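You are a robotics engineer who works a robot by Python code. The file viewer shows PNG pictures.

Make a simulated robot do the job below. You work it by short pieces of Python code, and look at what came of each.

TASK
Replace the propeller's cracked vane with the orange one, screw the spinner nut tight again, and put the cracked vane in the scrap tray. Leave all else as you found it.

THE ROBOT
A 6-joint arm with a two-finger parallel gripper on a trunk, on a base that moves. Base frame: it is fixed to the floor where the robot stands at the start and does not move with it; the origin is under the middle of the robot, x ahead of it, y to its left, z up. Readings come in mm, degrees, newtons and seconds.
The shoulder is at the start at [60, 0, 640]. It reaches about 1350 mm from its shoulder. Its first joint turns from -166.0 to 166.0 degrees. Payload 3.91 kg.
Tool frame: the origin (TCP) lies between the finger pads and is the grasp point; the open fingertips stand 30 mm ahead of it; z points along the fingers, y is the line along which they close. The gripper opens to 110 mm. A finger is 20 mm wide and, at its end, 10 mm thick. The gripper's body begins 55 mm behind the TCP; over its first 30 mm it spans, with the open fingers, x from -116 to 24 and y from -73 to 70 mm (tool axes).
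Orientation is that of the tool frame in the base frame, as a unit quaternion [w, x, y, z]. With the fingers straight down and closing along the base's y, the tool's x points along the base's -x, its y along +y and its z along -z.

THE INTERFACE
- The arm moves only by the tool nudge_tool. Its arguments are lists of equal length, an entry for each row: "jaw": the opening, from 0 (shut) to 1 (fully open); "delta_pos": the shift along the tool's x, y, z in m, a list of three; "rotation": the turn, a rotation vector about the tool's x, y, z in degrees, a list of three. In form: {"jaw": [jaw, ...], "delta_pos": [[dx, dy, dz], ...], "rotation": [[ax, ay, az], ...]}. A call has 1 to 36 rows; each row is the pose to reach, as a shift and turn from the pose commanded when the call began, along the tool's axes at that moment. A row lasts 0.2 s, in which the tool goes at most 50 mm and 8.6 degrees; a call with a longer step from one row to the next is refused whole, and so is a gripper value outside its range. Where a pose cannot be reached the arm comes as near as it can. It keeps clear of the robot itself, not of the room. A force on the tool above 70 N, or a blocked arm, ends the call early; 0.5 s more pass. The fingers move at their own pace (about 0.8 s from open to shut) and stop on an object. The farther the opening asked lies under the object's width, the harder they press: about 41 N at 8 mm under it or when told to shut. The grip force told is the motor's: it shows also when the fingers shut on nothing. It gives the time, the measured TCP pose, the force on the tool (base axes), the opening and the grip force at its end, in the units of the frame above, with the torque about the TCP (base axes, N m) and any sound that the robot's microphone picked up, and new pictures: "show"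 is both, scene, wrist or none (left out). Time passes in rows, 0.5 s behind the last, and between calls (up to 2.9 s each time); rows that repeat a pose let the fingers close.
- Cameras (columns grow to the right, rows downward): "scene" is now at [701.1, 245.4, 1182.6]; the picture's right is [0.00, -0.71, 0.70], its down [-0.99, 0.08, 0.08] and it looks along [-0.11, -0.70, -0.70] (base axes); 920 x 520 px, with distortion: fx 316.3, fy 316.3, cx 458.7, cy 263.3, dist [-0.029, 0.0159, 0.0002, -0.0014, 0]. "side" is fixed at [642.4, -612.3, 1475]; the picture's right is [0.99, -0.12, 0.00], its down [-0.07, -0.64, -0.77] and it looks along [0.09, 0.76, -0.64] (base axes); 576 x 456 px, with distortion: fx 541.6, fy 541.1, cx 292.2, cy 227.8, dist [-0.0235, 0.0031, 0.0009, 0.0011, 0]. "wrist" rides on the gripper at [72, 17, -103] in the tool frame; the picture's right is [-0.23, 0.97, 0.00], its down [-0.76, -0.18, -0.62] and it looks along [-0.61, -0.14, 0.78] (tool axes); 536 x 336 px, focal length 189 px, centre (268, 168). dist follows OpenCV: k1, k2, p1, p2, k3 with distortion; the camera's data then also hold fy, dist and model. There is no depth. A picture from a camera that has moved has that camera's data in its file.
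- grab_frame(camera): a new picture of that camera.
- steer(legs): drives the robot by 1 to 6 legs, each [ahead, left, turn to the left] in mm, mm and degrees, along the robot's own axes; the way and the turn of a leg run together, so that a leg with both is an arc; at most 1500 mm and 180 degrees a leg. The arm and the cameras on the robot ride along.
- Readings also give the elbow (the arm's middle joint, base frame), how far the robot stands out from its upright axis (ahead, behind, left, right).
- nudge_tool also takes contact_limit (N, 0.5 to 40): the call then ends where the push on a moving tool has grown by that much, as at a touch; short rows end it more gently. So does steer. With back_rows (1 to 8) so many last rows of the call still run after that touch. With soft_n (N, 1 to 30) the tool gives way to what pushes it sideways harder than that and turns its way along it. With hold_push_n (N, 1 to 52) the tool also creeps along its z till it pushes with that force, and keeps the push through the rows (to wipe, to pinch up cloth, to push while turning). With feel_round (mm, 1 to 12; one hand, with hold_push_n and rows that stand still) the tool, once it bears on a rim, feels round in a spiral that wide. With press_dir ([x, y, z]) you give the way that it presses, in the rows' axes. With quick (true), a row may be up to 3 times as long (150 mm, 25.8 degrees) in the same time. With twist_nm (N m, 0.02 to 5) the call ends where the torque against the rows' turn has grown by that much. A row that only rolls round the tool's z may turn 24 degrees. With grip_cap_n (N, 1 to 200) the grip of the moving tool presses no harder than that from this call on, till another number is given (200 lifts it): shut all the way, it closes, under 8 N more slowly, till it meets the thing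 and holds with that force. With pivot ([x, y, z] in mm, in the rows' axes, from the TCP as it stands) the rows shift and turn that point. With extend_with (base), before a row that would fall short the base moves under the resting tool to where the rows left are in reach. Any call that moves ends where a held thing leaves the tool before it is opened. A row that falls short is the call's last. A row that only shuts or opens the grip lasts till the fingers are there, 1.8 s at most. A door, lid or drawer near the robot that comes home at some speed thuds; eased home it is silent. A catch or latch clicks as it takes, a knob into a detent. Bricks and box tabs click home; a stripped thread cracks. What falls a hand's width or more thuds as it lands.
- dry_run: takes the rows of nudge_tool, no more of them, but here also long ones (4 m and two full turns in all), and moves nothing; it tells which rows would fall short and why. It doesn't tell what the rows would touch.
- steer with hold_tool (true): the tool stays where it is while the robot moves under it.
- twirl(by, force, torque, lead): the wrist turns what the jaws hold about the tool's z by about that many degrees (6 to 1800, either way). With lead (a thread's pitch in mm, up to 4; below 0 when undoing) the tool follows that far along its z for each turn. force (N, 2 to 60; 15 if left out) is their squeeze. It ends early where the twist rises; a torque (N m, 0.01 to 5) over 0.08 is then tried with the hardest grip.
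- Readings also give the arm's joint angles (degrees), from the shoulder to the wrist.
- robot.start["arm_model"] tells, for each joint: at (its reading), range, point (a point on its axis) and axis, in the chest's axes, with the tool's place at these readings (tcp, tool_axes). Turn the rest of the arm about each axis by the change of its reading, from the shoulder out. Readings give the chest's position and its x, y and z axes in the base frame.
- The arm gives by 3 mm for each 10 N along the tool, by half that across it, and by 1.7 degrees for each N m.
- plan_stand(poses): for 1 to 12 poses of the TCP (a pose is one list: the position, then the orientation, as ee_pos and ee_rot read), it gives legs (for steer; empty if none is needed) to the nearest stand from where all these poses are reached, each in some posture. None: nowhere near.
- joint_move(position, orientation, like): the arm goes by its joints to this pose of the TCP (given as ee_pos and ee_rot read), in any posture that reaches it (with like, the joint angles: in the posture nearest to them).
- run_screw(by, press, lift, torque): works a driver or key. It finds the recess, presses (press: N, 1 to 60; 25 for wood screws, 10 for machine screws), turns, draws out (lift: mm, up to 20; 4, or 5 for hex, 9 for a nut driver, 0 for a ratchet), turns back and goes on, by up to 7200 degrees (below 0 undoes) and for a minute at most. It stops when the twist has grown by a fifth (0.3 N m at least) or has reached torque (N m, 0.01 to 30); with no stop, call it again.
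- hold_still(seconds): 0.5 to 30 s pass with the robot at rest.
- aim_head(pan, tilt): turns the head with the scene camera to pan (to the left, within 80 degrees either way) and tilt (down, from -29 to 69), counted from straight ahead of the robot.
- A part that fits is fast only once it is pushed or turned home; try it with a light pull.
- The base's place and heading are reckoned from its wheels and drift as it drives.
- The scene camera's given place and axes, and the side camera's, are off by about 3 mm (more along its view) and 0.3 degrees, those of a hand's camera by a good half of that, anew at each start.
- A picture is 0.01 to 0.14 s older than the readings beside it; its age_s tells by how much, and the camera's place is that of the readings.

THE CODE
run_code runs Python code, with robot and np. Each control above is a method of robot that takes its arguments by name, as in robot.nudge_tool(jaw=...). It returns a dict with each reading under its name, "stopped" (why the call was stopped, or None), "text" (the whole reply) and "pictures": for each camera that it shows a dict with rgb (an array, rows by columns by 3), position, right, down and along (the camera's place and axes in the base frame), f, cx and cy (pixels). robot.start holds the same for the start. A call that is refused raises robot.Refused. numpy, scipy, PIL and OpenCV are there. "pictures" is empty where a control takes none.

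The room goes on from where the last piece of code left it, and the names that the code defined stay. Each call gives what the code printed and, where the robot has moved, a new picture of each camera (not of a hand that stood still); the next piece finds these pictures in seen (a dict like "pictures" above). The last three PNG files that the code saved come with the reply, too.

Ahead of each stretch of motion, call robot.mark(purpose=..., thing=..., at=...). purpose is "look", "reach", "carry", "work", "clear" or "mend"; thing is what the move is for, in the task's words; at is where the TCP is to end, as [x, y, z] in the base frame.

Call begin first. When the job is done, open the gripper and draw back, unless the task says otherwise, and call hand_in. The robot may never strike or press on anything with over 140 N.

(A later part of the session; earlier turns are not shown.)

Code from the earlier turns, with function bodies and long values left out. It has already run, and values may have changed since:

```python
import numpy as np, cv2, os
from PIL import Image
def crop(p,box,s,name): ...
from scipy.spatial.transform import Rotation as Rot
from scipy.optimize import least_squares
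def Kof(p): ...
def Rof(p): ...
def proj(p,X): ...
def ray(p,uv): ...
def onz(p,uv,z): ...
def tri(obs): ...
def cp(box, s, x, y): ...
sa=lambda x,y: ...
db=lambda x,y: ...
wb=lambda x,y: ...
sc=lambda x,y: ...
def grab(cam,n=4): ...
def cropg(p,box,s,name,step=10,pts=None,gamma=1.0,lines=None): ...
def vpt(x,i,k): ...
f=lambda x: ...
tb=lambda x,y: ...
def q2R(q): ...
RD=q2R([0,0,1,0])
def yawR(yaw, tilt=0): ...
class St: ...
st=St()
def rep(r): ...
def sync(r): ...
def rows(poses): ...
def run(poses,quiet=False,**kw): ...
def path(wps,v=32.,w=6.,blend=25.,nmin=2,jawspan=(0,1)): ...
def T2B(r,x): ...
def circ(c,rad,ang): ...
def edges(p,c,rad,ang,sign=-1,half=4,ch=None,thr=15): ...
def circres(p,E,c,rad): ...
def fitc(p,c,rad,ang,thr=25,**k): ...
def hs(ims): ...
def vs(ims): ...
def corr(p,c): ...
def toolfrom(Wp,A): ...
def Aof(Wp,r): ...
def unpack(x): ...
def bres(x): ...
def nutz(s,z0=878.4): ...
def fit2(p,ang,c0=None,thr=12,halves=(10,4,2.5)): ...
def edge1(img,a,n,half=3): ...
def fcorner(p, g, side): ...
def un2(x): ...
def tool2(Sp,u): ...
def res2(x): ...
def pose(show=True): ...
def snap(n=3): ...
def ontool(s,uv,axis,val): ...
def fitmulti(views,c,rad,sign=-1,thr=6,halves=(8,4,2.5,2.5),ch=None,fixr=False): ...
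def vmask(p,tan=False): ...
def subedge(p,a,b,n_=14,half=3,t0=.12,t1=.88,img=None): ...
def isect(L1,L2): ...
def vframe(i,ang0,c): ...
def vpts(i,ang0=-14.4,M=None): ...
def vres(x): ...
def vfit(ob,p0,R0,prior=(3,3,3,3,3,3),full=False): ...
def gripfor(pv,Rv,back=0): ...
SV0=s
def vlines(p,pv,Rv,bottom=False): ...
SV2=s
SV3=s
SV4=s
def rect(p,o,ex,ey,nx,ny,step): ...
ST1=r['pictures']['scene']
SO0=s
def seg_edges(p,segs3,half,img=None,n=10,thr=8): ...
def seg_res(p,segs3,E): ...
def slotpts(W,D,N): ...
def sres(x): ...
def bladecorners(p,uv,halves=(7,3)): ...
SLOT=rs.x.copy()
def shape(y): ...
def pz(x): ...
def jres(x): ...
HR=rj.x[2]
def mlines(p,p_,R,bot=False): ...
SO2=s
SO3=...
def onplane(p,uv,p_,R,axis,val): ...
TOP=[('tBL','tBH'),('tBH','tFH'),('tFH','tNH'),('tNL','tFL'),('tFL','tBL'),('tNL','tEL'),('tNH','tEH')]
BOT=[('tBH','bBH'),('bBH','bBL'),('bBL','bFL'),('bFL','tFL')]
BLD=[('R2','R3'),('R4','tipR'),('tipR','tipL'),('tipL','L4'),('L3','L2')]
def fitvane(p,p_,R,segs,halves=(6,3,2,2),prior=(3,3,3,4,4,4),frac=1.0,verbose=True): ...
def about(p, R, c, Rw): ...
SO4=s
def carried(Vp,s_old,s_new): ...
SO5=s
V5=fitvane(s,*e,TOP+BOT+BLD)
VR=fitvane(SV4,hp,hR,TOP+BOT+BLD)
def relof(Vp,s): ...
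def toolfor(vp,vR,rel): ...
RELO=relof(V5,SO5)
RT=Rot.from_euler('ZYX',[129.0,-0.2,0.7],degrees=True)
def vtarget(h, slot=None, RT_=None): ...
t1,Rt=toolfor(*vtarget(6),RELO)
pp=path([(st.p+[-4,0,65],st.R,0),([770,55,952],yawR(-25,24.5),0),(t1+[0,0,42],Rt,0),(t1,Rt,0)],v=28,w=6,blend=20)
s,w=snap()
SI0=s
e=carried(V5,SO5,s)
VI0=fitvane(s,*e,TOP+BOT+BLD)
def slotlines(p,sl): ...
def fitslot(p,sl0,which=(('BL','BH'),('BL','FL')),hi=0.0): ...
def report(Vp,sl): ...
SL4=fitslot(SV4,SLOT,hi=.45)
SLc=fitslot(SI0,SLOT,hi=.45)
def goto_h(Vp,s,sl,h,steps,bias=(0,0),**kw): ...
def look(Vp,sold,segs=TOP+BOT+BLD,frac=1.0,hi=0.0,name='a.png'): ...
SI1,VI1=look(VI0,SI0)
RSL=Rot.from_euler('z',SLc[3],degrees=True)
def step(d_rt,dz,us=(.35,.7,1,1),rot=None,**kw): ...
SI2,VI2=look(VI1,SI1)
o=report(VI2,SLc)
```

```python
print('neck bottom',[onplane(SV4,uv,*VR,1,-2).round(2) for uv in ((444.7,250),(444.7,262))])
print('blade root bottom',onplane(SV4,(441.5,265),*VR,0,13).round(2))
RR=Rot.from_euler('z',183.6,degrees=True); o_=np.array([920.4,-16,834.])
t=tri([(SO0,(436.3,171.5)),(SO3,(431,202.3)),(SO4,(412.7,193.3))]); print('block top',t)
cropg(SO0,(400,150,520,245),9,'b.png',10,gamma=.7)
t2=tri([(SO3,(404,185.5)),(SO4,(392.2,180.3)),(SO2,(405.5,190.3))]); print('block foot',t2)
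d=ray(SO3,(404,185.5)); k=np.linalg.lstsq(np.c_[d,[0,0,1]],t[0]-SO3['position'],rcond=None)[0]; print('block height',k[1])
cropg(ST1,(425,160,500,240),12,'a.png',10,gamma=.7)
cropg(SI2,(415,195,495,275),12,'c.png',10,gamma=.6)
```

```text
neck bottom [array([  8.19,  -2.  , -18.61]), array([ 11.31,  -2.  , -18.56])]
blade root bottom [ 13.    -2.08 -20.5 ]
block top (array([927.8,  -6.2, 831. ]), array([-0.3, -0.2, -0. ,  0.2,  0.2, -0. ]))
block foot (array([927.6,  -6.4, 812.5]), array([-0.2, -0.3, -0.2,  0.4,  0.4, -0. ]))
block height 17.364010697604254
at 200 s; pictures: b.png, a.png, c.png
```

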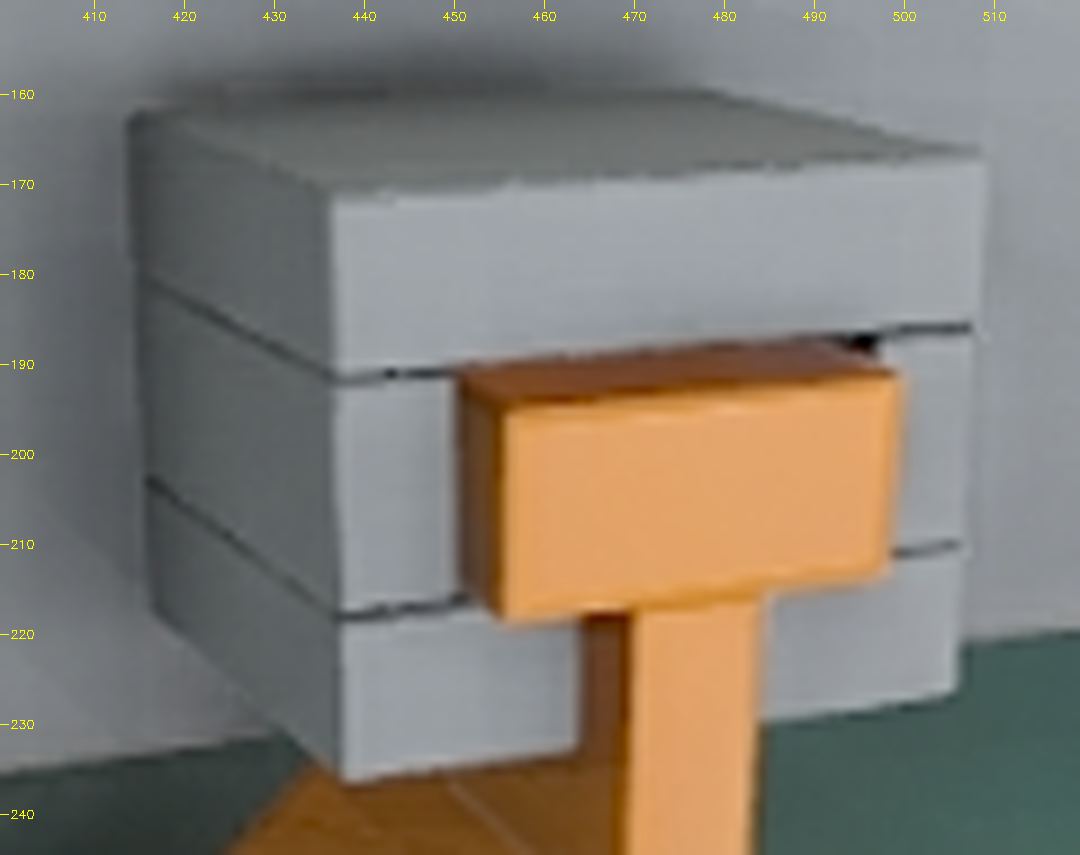

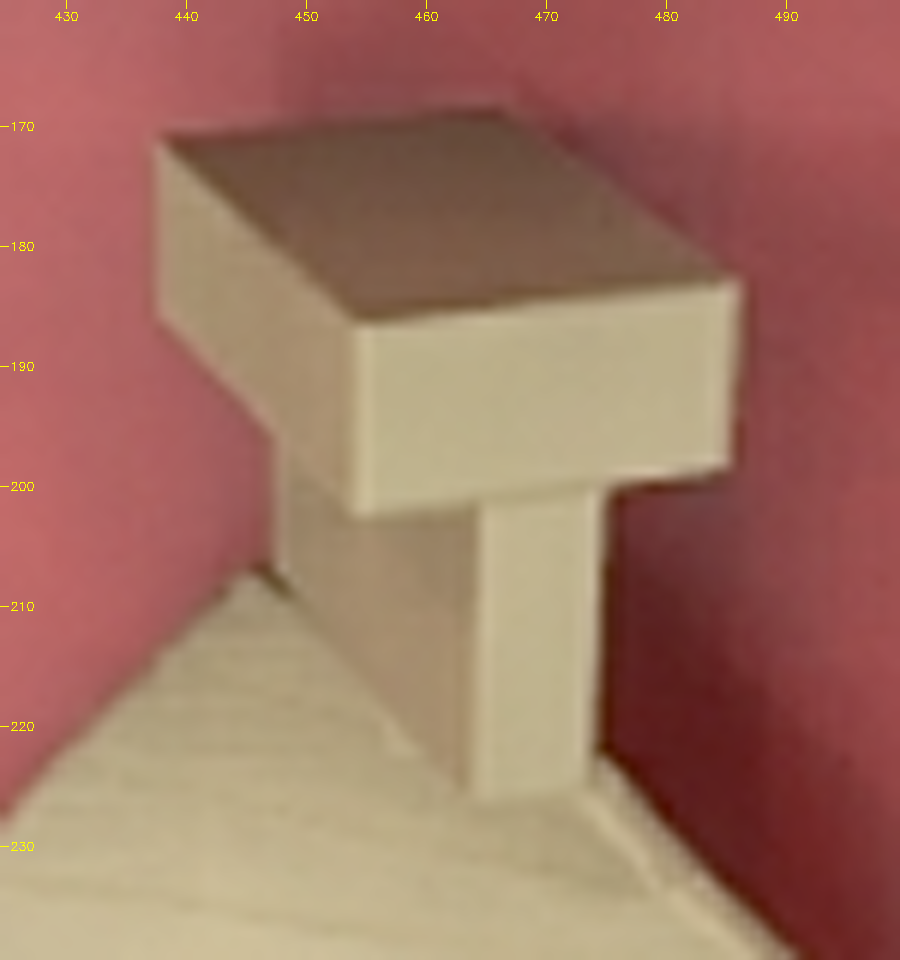

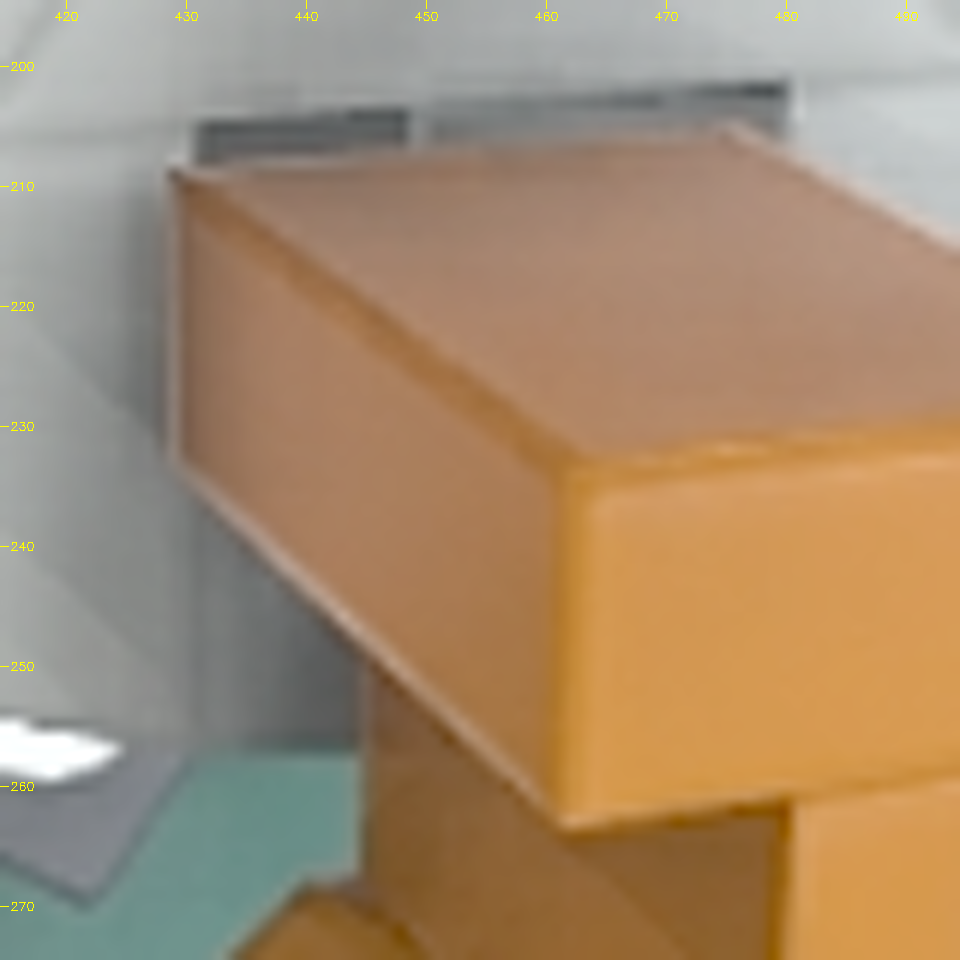

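```python
robot.mark(purpose='work',thing='orange vane into its slot',at=[664.3,60.5,886.5])
d=RSL.inv().apply([-0.62,-0.8,0])
r=step(d[:2],-4.0,us=(0.05,.3,.55,.8,1,1),contact_limit=2.5)
SI3,VI3=look(VI2,SI2,segs=TOP+[BOT[0],BOT[3]]+BLD,frac=.7); o=report(VI3,SLc)
```

```text
cmd [-0.62 -0.8 ] -4.0
{'t': 200.9, 'ee_pos': [666.0, 60.3, 903.8], 'ee_rot': [-0.088, 0.411, 0.887, -0.19], 'force': [-1.6, 0.4, 1.3], 'ft_torque': [-0.09, 0.01, -0.08], 'gripper_width': 50.6, 'finger_force': 40.8, 'joint angles': [-9.7, 9.2, 0.0, 98.6, -12.1, 93.0, 61.1], 'stopped': None}
   joints allow a turn about the tool's z of: [110.0, -230.0]
   tool [664.86  60.15 903.78] rpy [-24.24  -0.01 -49.83]
   went [-0.39 -1.26 -2.95]
expected [687.87  14.19 890.16] [128.59  -0.54   0.74]
vane [688.52  15.08 892.38] yaw,pitch,roll [129.66   1.49   0.6 ] med res 0.18 135
root end r,t,h [-0.63 -1.05  0.16]  at mouth [-0.63 -1.05  0.16] rel yaw,pitch,roll [0.74 1.49 0.6 ]
at 201 s; pictures: scene, wrist, side, a.png
```

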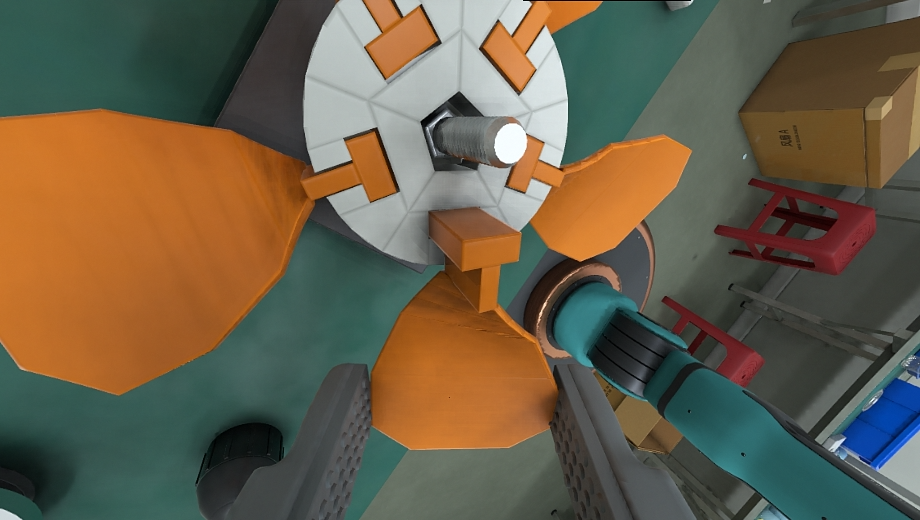

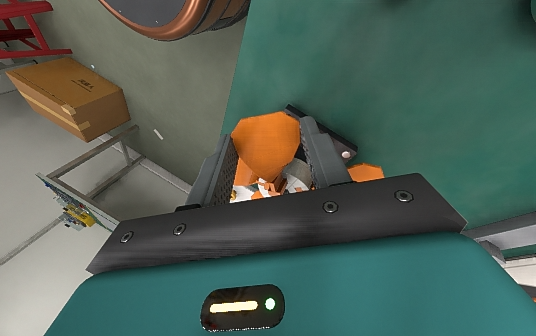

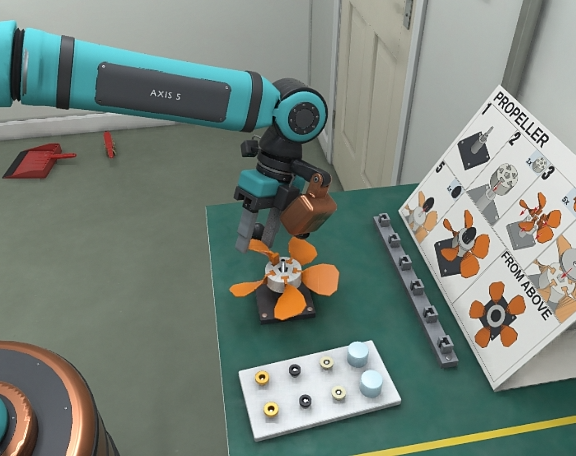

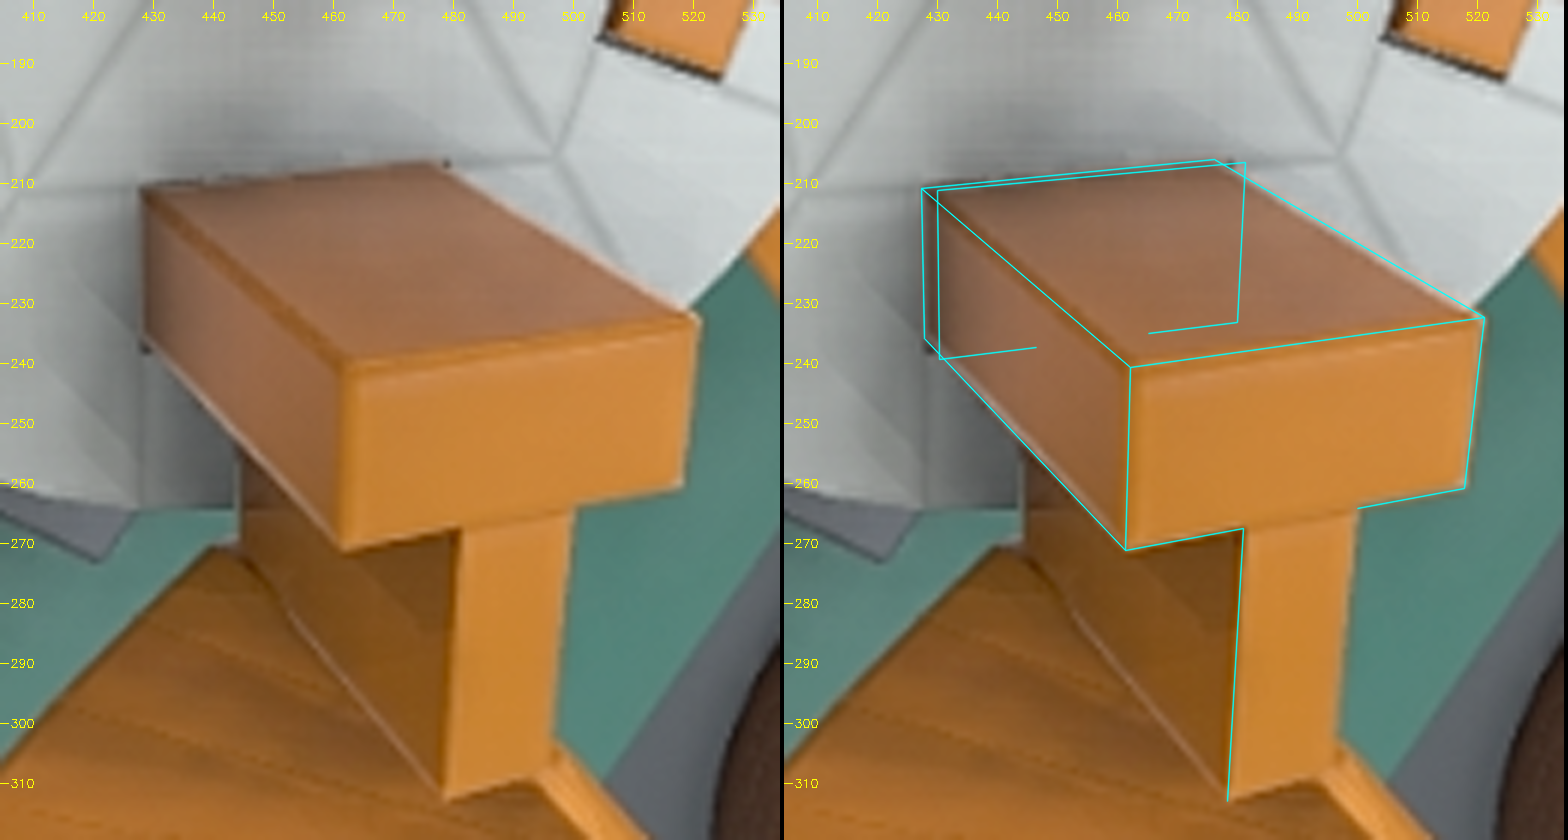

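```python
HZ=SLc[2]; HO=np.array([699.09-32,-32,HZ]); HS=0.16; HN=400
def hubimg(p): return cv2.cvtColor(rect(p,HO,[1,0,0],[0,1,0],HN,HN,HS),cv2.COLOR_RGB2GRAY).astype(np.float32)
def hubmask(p,Vp=None):
    gx,gy=np.meshgrid(np.arange(HN)*HS,np.arange(HN)*HS); X=np.stack([HO[0]+gx,HO[1]+gy,np.full_like(gx,HZ)],-1)
    rr=np.hypot(X[...,0]-699.09,X[...,1]); uv=proj(p,X.reshape(-1,3)).reshape(HN,HN,2)
    occ=np.zeros(p['rgb'].shape[:2],np.uint8)
    pts=np.vstack([proj(p,circ([699.09,0,z],5.5,np.arange(0,360,20.))) for z in (868,894)]); cv2.fillConvexPoly(occ,cv2.convexHull(pts.astype(np.int32)),1)
    cv2.rectangle(occ,(415,200),(530,330),1,-1); occ[:4]=1
    o=cv2.remap(occ,uv[...,0].astype(np.float32),uv[...,1].astype(np.float32),cv2.INTER_NEAREST,borderValue=1)
    return ((rr>9)&(rr<27)&(o==0)).astype(np.uint8)
def hp_(a): return a-cv2.GaussianBlur(a,(0,0),6)
HREF=hp_(hubimg(SI0)); MREF=hubmask(SI0); SLREF=np.r_[687.384,14.392,SLOT[2:]]
def slotnow(p):
    m=cv2.erode(MREF*hubmask(p),np.ones((5,5),np.uint8)); Wm=np.eye(2,3,dtype=np.float32)
    for gs in (15,5):
        cc,Wm=cv2.findTransformECC(HREF,hp_(hubimg(p)),Wm,cv2.MOTION_EUCLIDEAN,(3,200,1e-6),m,gs)
    q=(SLREF[:2]-HO[:2])/HS; q2=Wm@np.r_[q,1]; o=SLREF.copy(); o[:2]=HO[:2]+q2*HS; o[3]+=np.degrees(np.arctan2(Wm[1,0],Wm[0,0]))
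    return o,cc
for nm,p in (('SV0',SV0),('SV2',SV2),('SV3',SV3),('SV4',SV4),('SI1',SI1),('SI2',SI2),('SI3',SI3)):
    o,cc=slotnow(p); print(nm,o[:4].round(2),round(cc,3))
SLn=slotnow(SI3)[0]; report(VI3,SLn)
print('cracked, half out:'); report(fitvane(SV3,*carried(VR,SV4,SV3),TOP+[BOT[0],BOT[3]]+BLD,frac=.4),slotnow(SV3)[0])
print('cracked, in:'); report(fitvane(SV2,*carried(VR,SV4,SV2),[TOP[0],TOP[4],TOP[5]]+BLD),slotnow(SV2)[0])
cropg(SI3,(415,195,495,275),12,'a.png',10,gamma=.6,lines=slotlines(SI3,SLn))
```

```text
SV0 [687.21  14.57 873.66 129.45] 0.978
SV2 [687.32  14.59 873.66 128.97] 0.969
SV3 [687.43  14.37 873.66 128.9 ] 0.982
SV4 [687.43  14.33 873.66 128.92] 0.989
SI1 [687.46  14.38 873.66 128.91] 0.988
SI2 [687.5   14.4  873.66 128.86] 0.988
SI3 [687.95  14.59 873.66 128.15] 0.985
root end r,t,h [-0.45 -0.57  0.16]  at mouth [-0.45 -0.57  0.16] rel yaw,pitch,roll [1.52 1.49 0.6 ]
cracked, half out:
vane [687.42  14.7  885.07] yaw,pitch,roll [128.74   1.99   0.82] med res 0.16 132
root end r,t,h [-0.39  0.07 -7.15]  at mouth [-0.14 -0.04  0.01] rel yaw,pitch,roll [-0.16  1.99  0.82]
cracked, in:
vane [687.53  14.56 873.1 ] yaw,pitch,roll [128.58   1.15   0.99] med res 0.19 79
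root end r,t,h [ -0.53   0.18 -19.13]  at mouth [-0.16 -0.14 -0.57] rel yaw,pitch,roll [-0.39  1.15  0.99]
at 201 s; pictures: a.png
```

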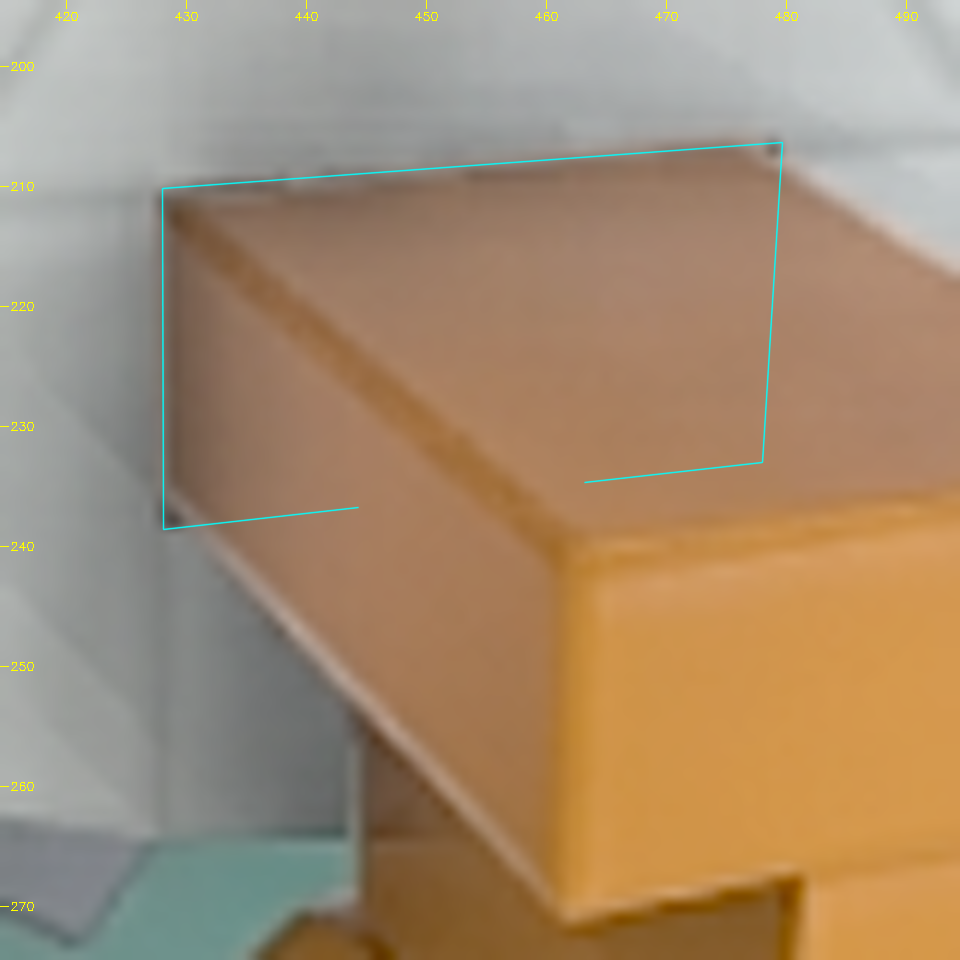

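```python
SLc[:2]=[687.45,14.38]
def realign(Vp,s,h0,dzs,bias=(0,0),ypr=(128.7,-0.4,0.7),**kw):
    RT_=Rot.from_euler('ZYX',ypr,degrees=True)
    vp,vR=vtarget(h0,SLc,RT_); vp=vp+RSL.apply([bias[0],bias[1],0])
    t,R=toolfor(vp,vR,relof(Vp,s)); p0=st.p.copy(); print('move',(t-p0).round(2),(st.R.inv()*R).as_rotvec(degrees=True).round(2))
    r=run([(t+[0,0,dz],R,0) for dz in dzs],**kw); pose(); print('   off aim',(st.p-t-[0,0,dzs[-1]]).round(2)); return r
r=realign(VI3,SI3,0.4,(0,0,-.7,-1.6,-2.6,-3.6,-3.6),bias=(.3,.15),contact_limit=4)
SI4,VI4=look(VI3,SI3,segs=TOP+[BOT[0],BOT[3]]+BLD,frac=.6); SLn=slotnow(SI4)[0]; print(SLn[:4]); o=report(VI4,SLn)
```

```text
move [-0.08 -0.42  1.86] [0.07 2.12 0.1 ]
{'t': 202.5, 'ee_pos': [666.9, 60.0, 901.1], 'ee_rot': [-0.104, 0.414, 0.886, -0.184], 'force': [0.4, 0.0, -0.3], 'ft_torque': [0.01, 0.02, 0.01], 'gripper_width': 50.6, 'finger_force': 41.3, 'joint angles': [-9.2, 9.7, 0.0, 98.4, -10.6, 93.8, 60.5], 'stopped': None}
   joints allow a turn about the tool's z of: [110.0, -230.0]
   tool [665.03  59.4  900.73] rpy [-24.4    1.95 -50.46]
   off aim [ 0.26 -0.33 -1.31]
expected [687.91  14.37 887.67] [129.04  -0.48   0.77]
vane [687.8   14.39 887.61] yaw,pitch,roll [128.99  -0.46   0.79] med res 0.2 135
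[687.588  14.658 873.663 128.51 ]
root end r,t,h [-0.19  0.25 -4.61]  at mouth [-0.23  0.19  0.  ] rel yaw,pitch,roll [ 0.48 -0.46  0.79]
at 203 s; pictures: scene, wrist, side, a.png
```

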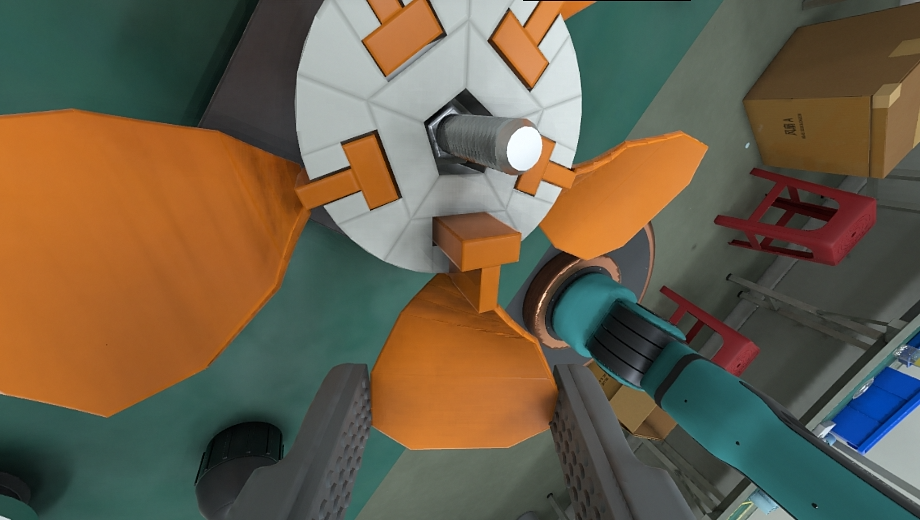

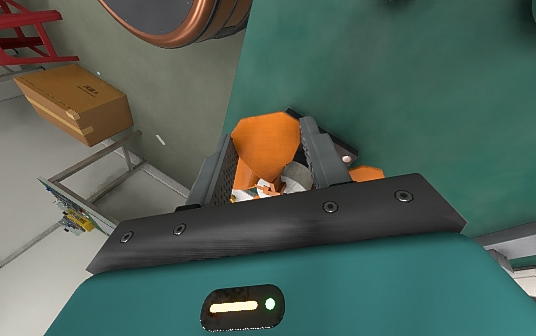

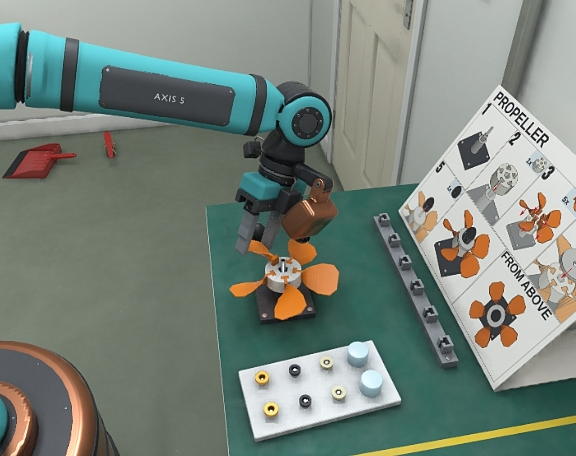

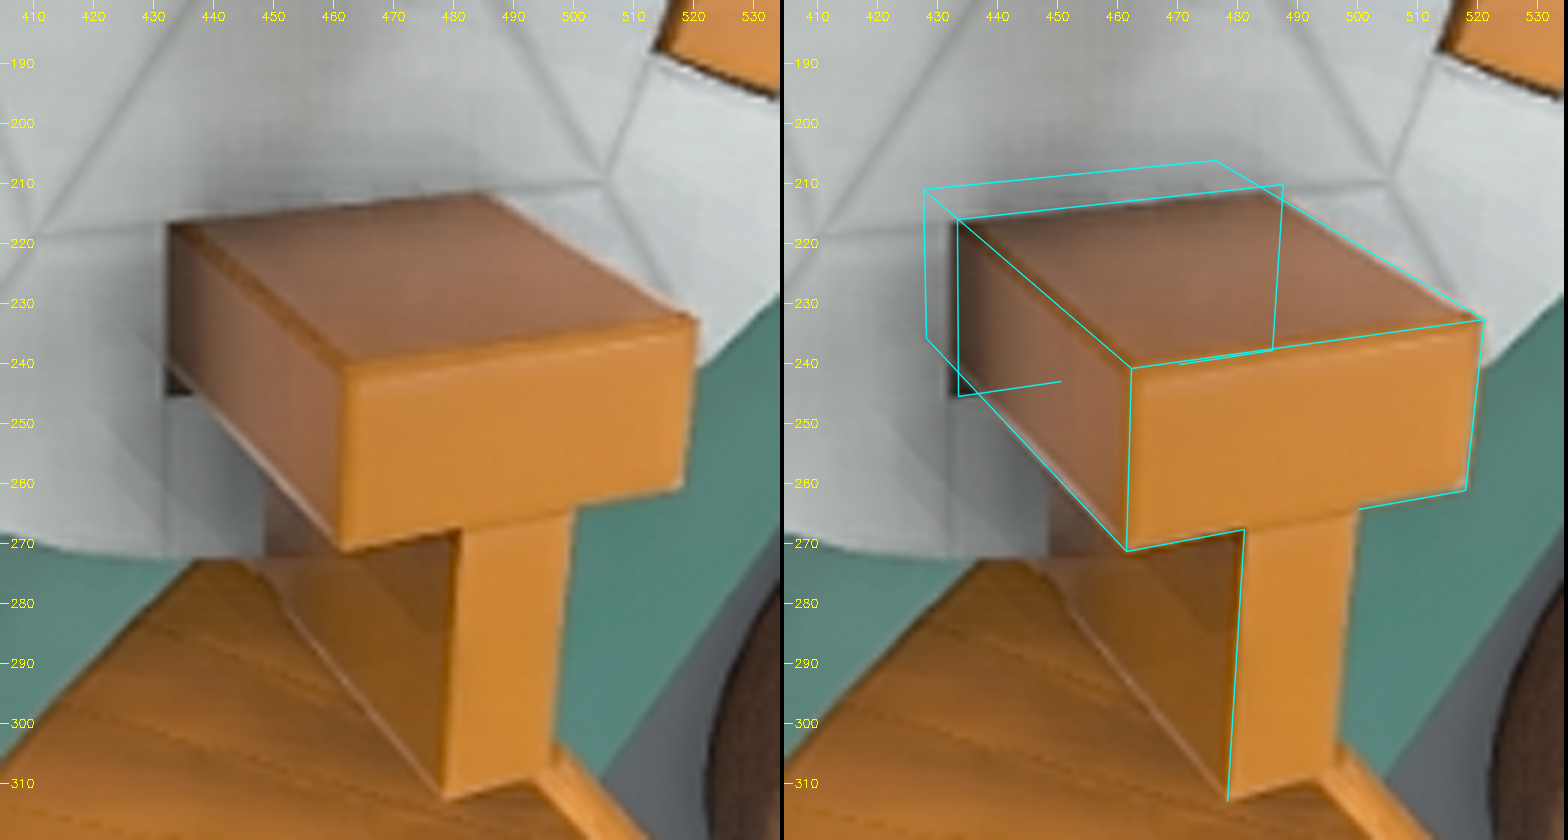

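```python
r=step([0.3,0.1],-13.6,us=(.1,.25,.4,.55,.7,.82,.92,1,1),contact_limit=3.5)
SI5,VI5=look(VI4,SI4,segs=[TOP[0],TOP[4],TOP[5],TOP[1]]+BLD); SLn=slotnow(SI5)[0]; print(SLn[:4]); o=report(VI5,SLn); print('top above hub',VI5[0][2]-HZ)
```

```text
cmd [-0.27  0.17] -13.6
{'t': 204.4, 'ee_pos': [665.6, 61.1, 891.6], 'ee_rot': [-0.104, 0.414, 0.886, -0.184], 'force': [0.6, 0.5, 0.5], 'ft_torque': [0.02, -0.01, 0.03], 'gripper_width': 50.6, 'finger_force': 40.5, 'joint angles': [-9.2, 9.9, 0.0, 99.2, -10.5, 92.9, 60.7], 'stopped': "stopped in row 7: the force on the tool changed by as much as was asked; the commanded pose now lies on the row's line, as far along as the tool got"}
   joints allow a turn about the tool's z of: [110.0, -230.0] | stopped in row 7: the force on the tool changed by as much as was asked; the commanded pose now lies on the row's line, as far along as the tool got
   tool [664.73  60.2  891.55] rpy [-24.39   1.96 -50.45]
   went [-0.3   0.8  -9.19]
expected [687.5   15.2  878.41] [128.99  -0.47   0.78]
vane [687.59  15.2  878.57] yaw,pitch,roll [129.03  -0.37   0.79] med res 0.17 90
[687.217  14.622 873.663 129.107]
root end r,t,h [  0.33  -0.4  -13.66]  at mouth [ 0.24 -0.59  0.  ] rel yaw,pitch,roll [-0.07 -0.37  0.79]
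top above hub 4.90515628023843
at 204 s; pictures: scene, wrist, side, a.png
```

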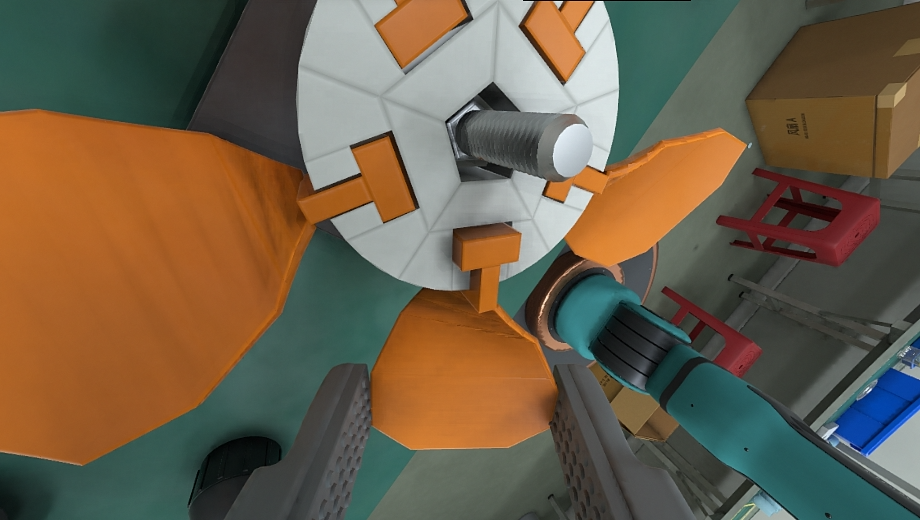

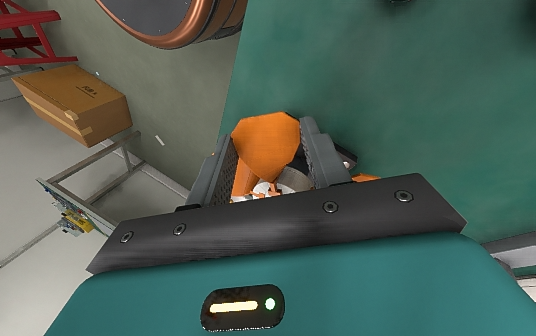

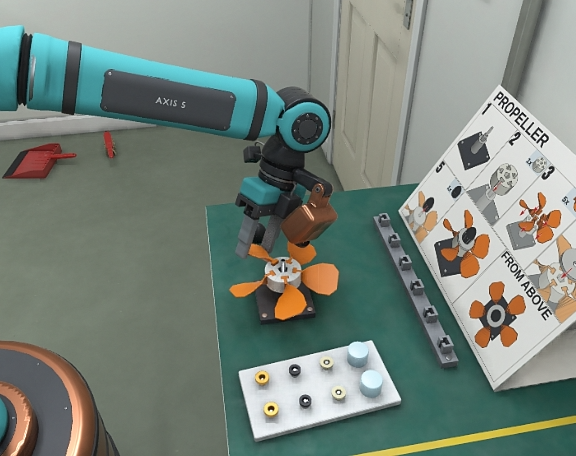

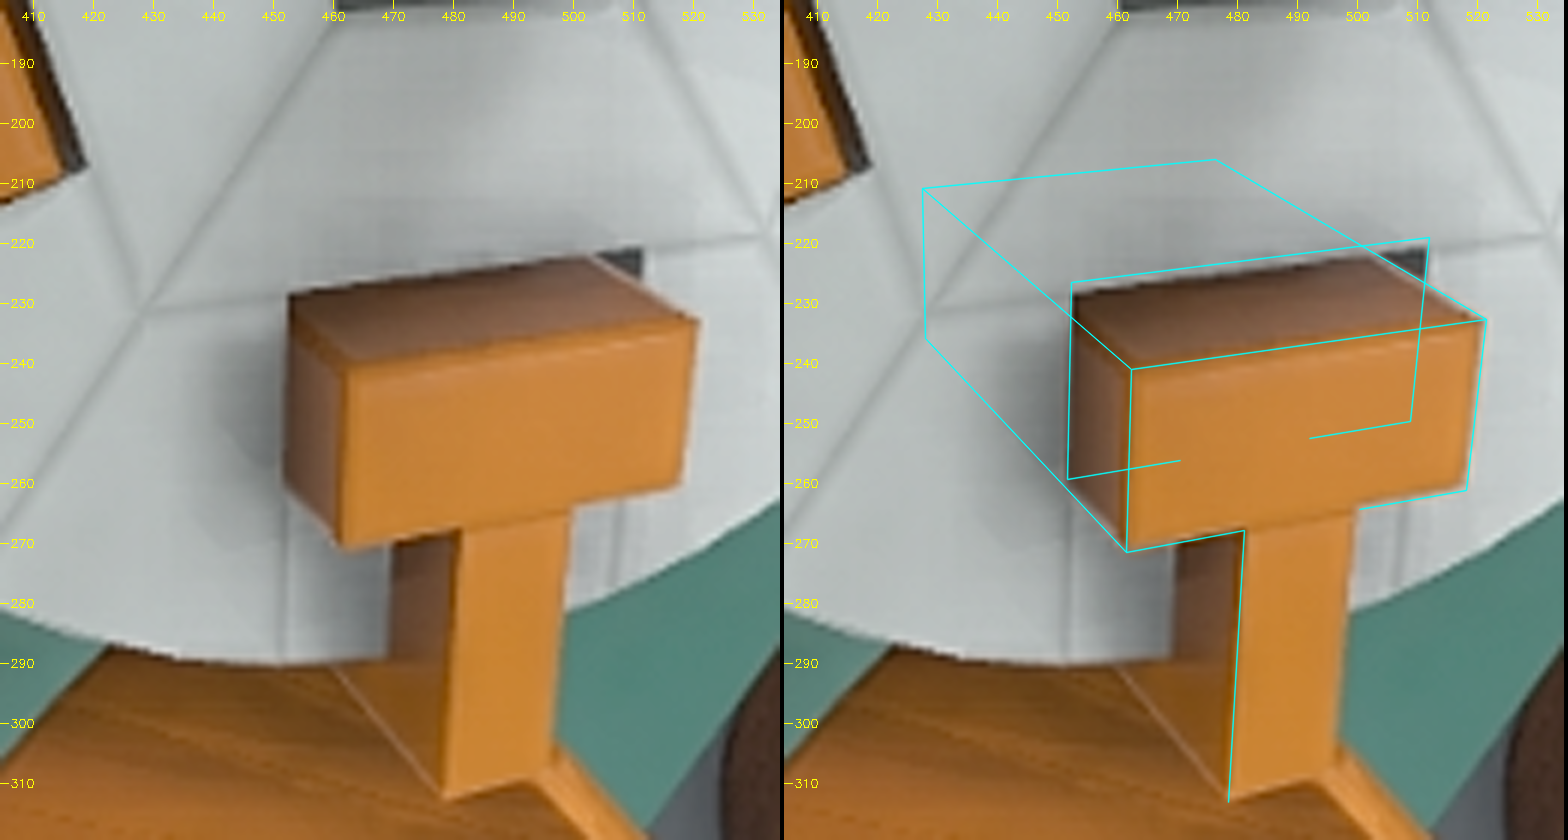

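```python
r=step([-0.4,0.45],-5.3,us=(.1,.35,.6,.8,1,1,1),contact_limit=5)
SI6,VI6=look(VI5,SI5,segs=[TOP[0],TOP[4],TOP[5],TOP[1]]+BLD); SLn=slotnow(SI6)[0]; print(SLn[:4]); o=report(VI6,SLn); print('top above hub',VI6[0][2]-HZ)
```

```text
cmd [-0.1  -0.59] -5.3
{'t': 206.0, 'ee_pos': [664.9, 58.2, 887.0], 'ee_rot': [-0.104, 0.414, 0.886, -0.184], 'force': [-0.1, 0.3, 0.8], 'ft_torque': [-0.01, -0.01, 0.0], 'gripper_width': 50.6, 'finger_force': 40.5, 'joint angles': [-9.1, 9.9, 0.0, 99.6, -10.6, 92.4, 60.7], 'stopped': None}
   mean force: [-0.12, 0.43, -0.02] | joints allow a turn about the tool's z of: [110.0, -230.0]
   tool [664.22  58.78 887.03] rpy [-24.4    1.95 -50.45]
   went [-0.5  -1.42 -4.51]
expected [687.09  13.78 874.07] [129.04  -0.35   0.8 ]
vane [688.04  14.02 874.66] yaw,pitch,roll [129.88  -0.19   1.05] med res 0.27 90
[686.87   14.165 873.663 130.102]
root end r,t,h [ -0.81  -0.46 -17.57]  at mouth [-0.87 -0.78  0.  ] rel yaw,pitch,roll [-0.22 -0.19  1.05]
top above hub 0.9955692087517036
at 206 s; pictures: scene, wrist, side, a.png
```

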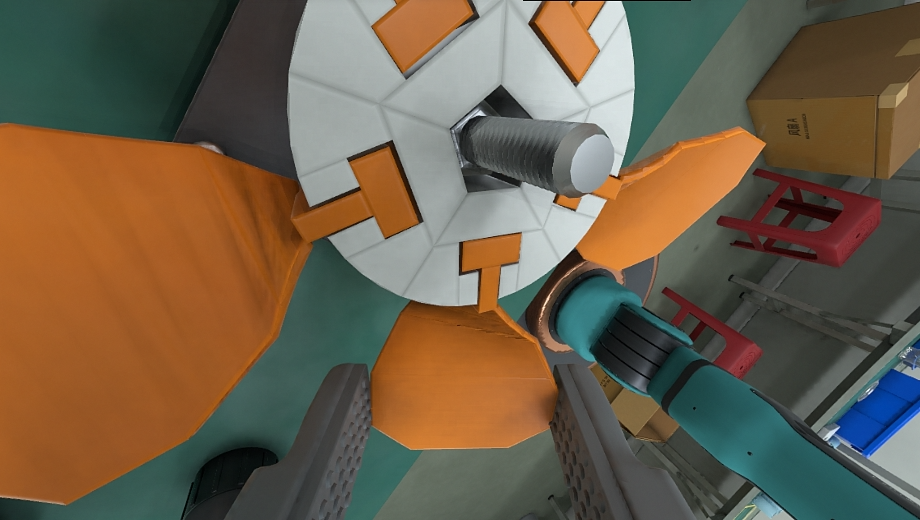

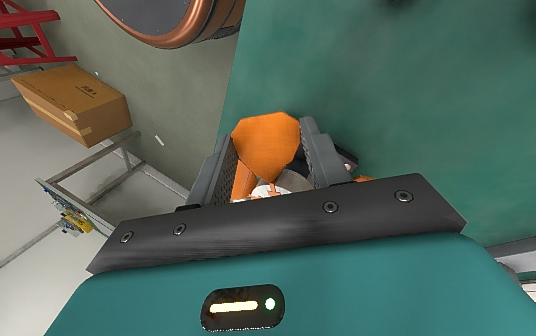

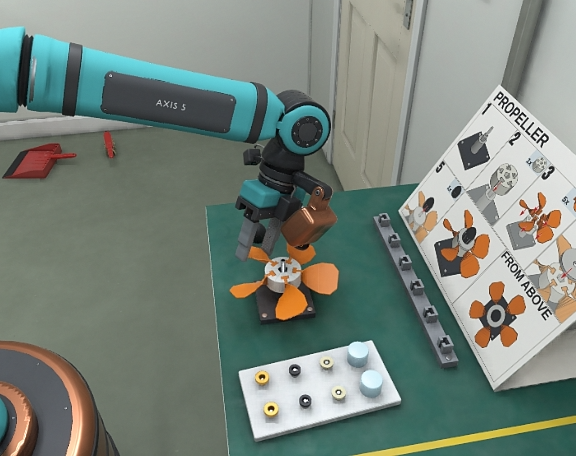

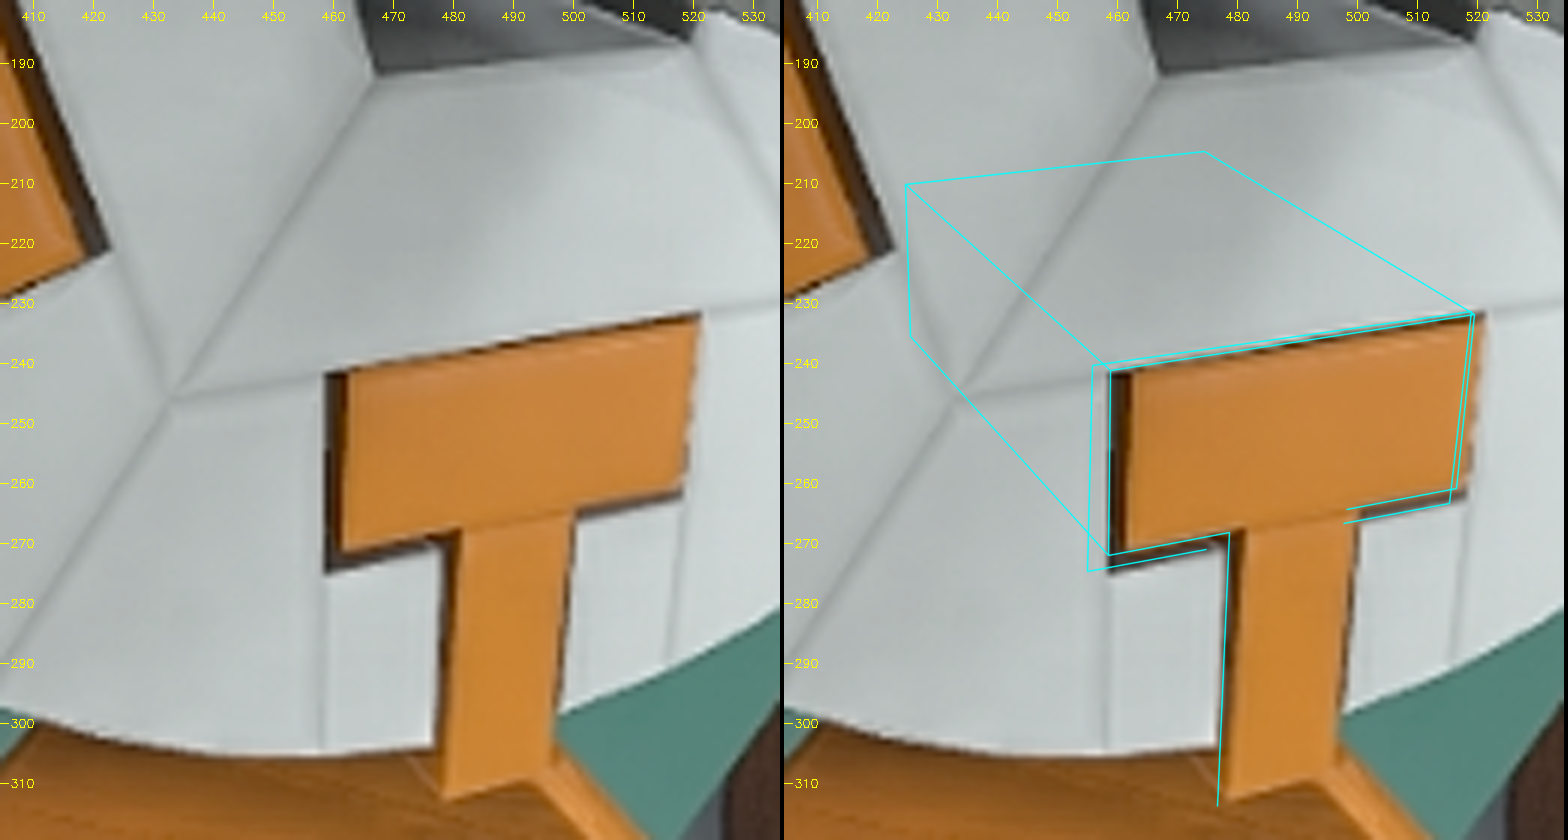

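```python
VI6=carried(VI5,SI5,SI6)
r=step([0.3,-0.4],-1.4,us=(.5,1,1,1),contact_limit=6)
s,w=snap(); SI7=s; e=carried(VI6,SI6,s); print('if no slip',e[0].round(2))
Image.fromarray(hs([cropg(s,(445,215,535,320),8,None,10,gamma=.75,lines=mlines(s,*e)),cropg(SV2,(445,215,535,320),8,None,10,gamma=.75)])).save('a.png')
```

```text
cmd [0.12 0.48] -1.4
{'t': 207.0, 'ee_pos': [664.1, 59.2, 886.2], 'ee_rot': [-0.103, 0.414, 0.886, -0.184], 'force': [0.0, -0.6, 1.8], 'ft_torque': [-0.06, 0.02, 0.02], 'gripper_width': 50.6, 'finger_force': 41.3, 'joint angles': [-9.2, 9.9, 0.0, 99.7, -10.7, 92.3, 60.8], 'stopped': None}
   mean force: [0.22, 0.04, 1.77] | joints allow a turn about the tool's z of: [110.0, -230.0]
   tool [663.76  59.22 886.28] rpy [-24.43   1.82 -50.45]
   went [-0.46  0.44 -0.75]
if no slip [686.64  14.19 873.43]
at 207 s; pictures: scene, wrist, side, a.png
```

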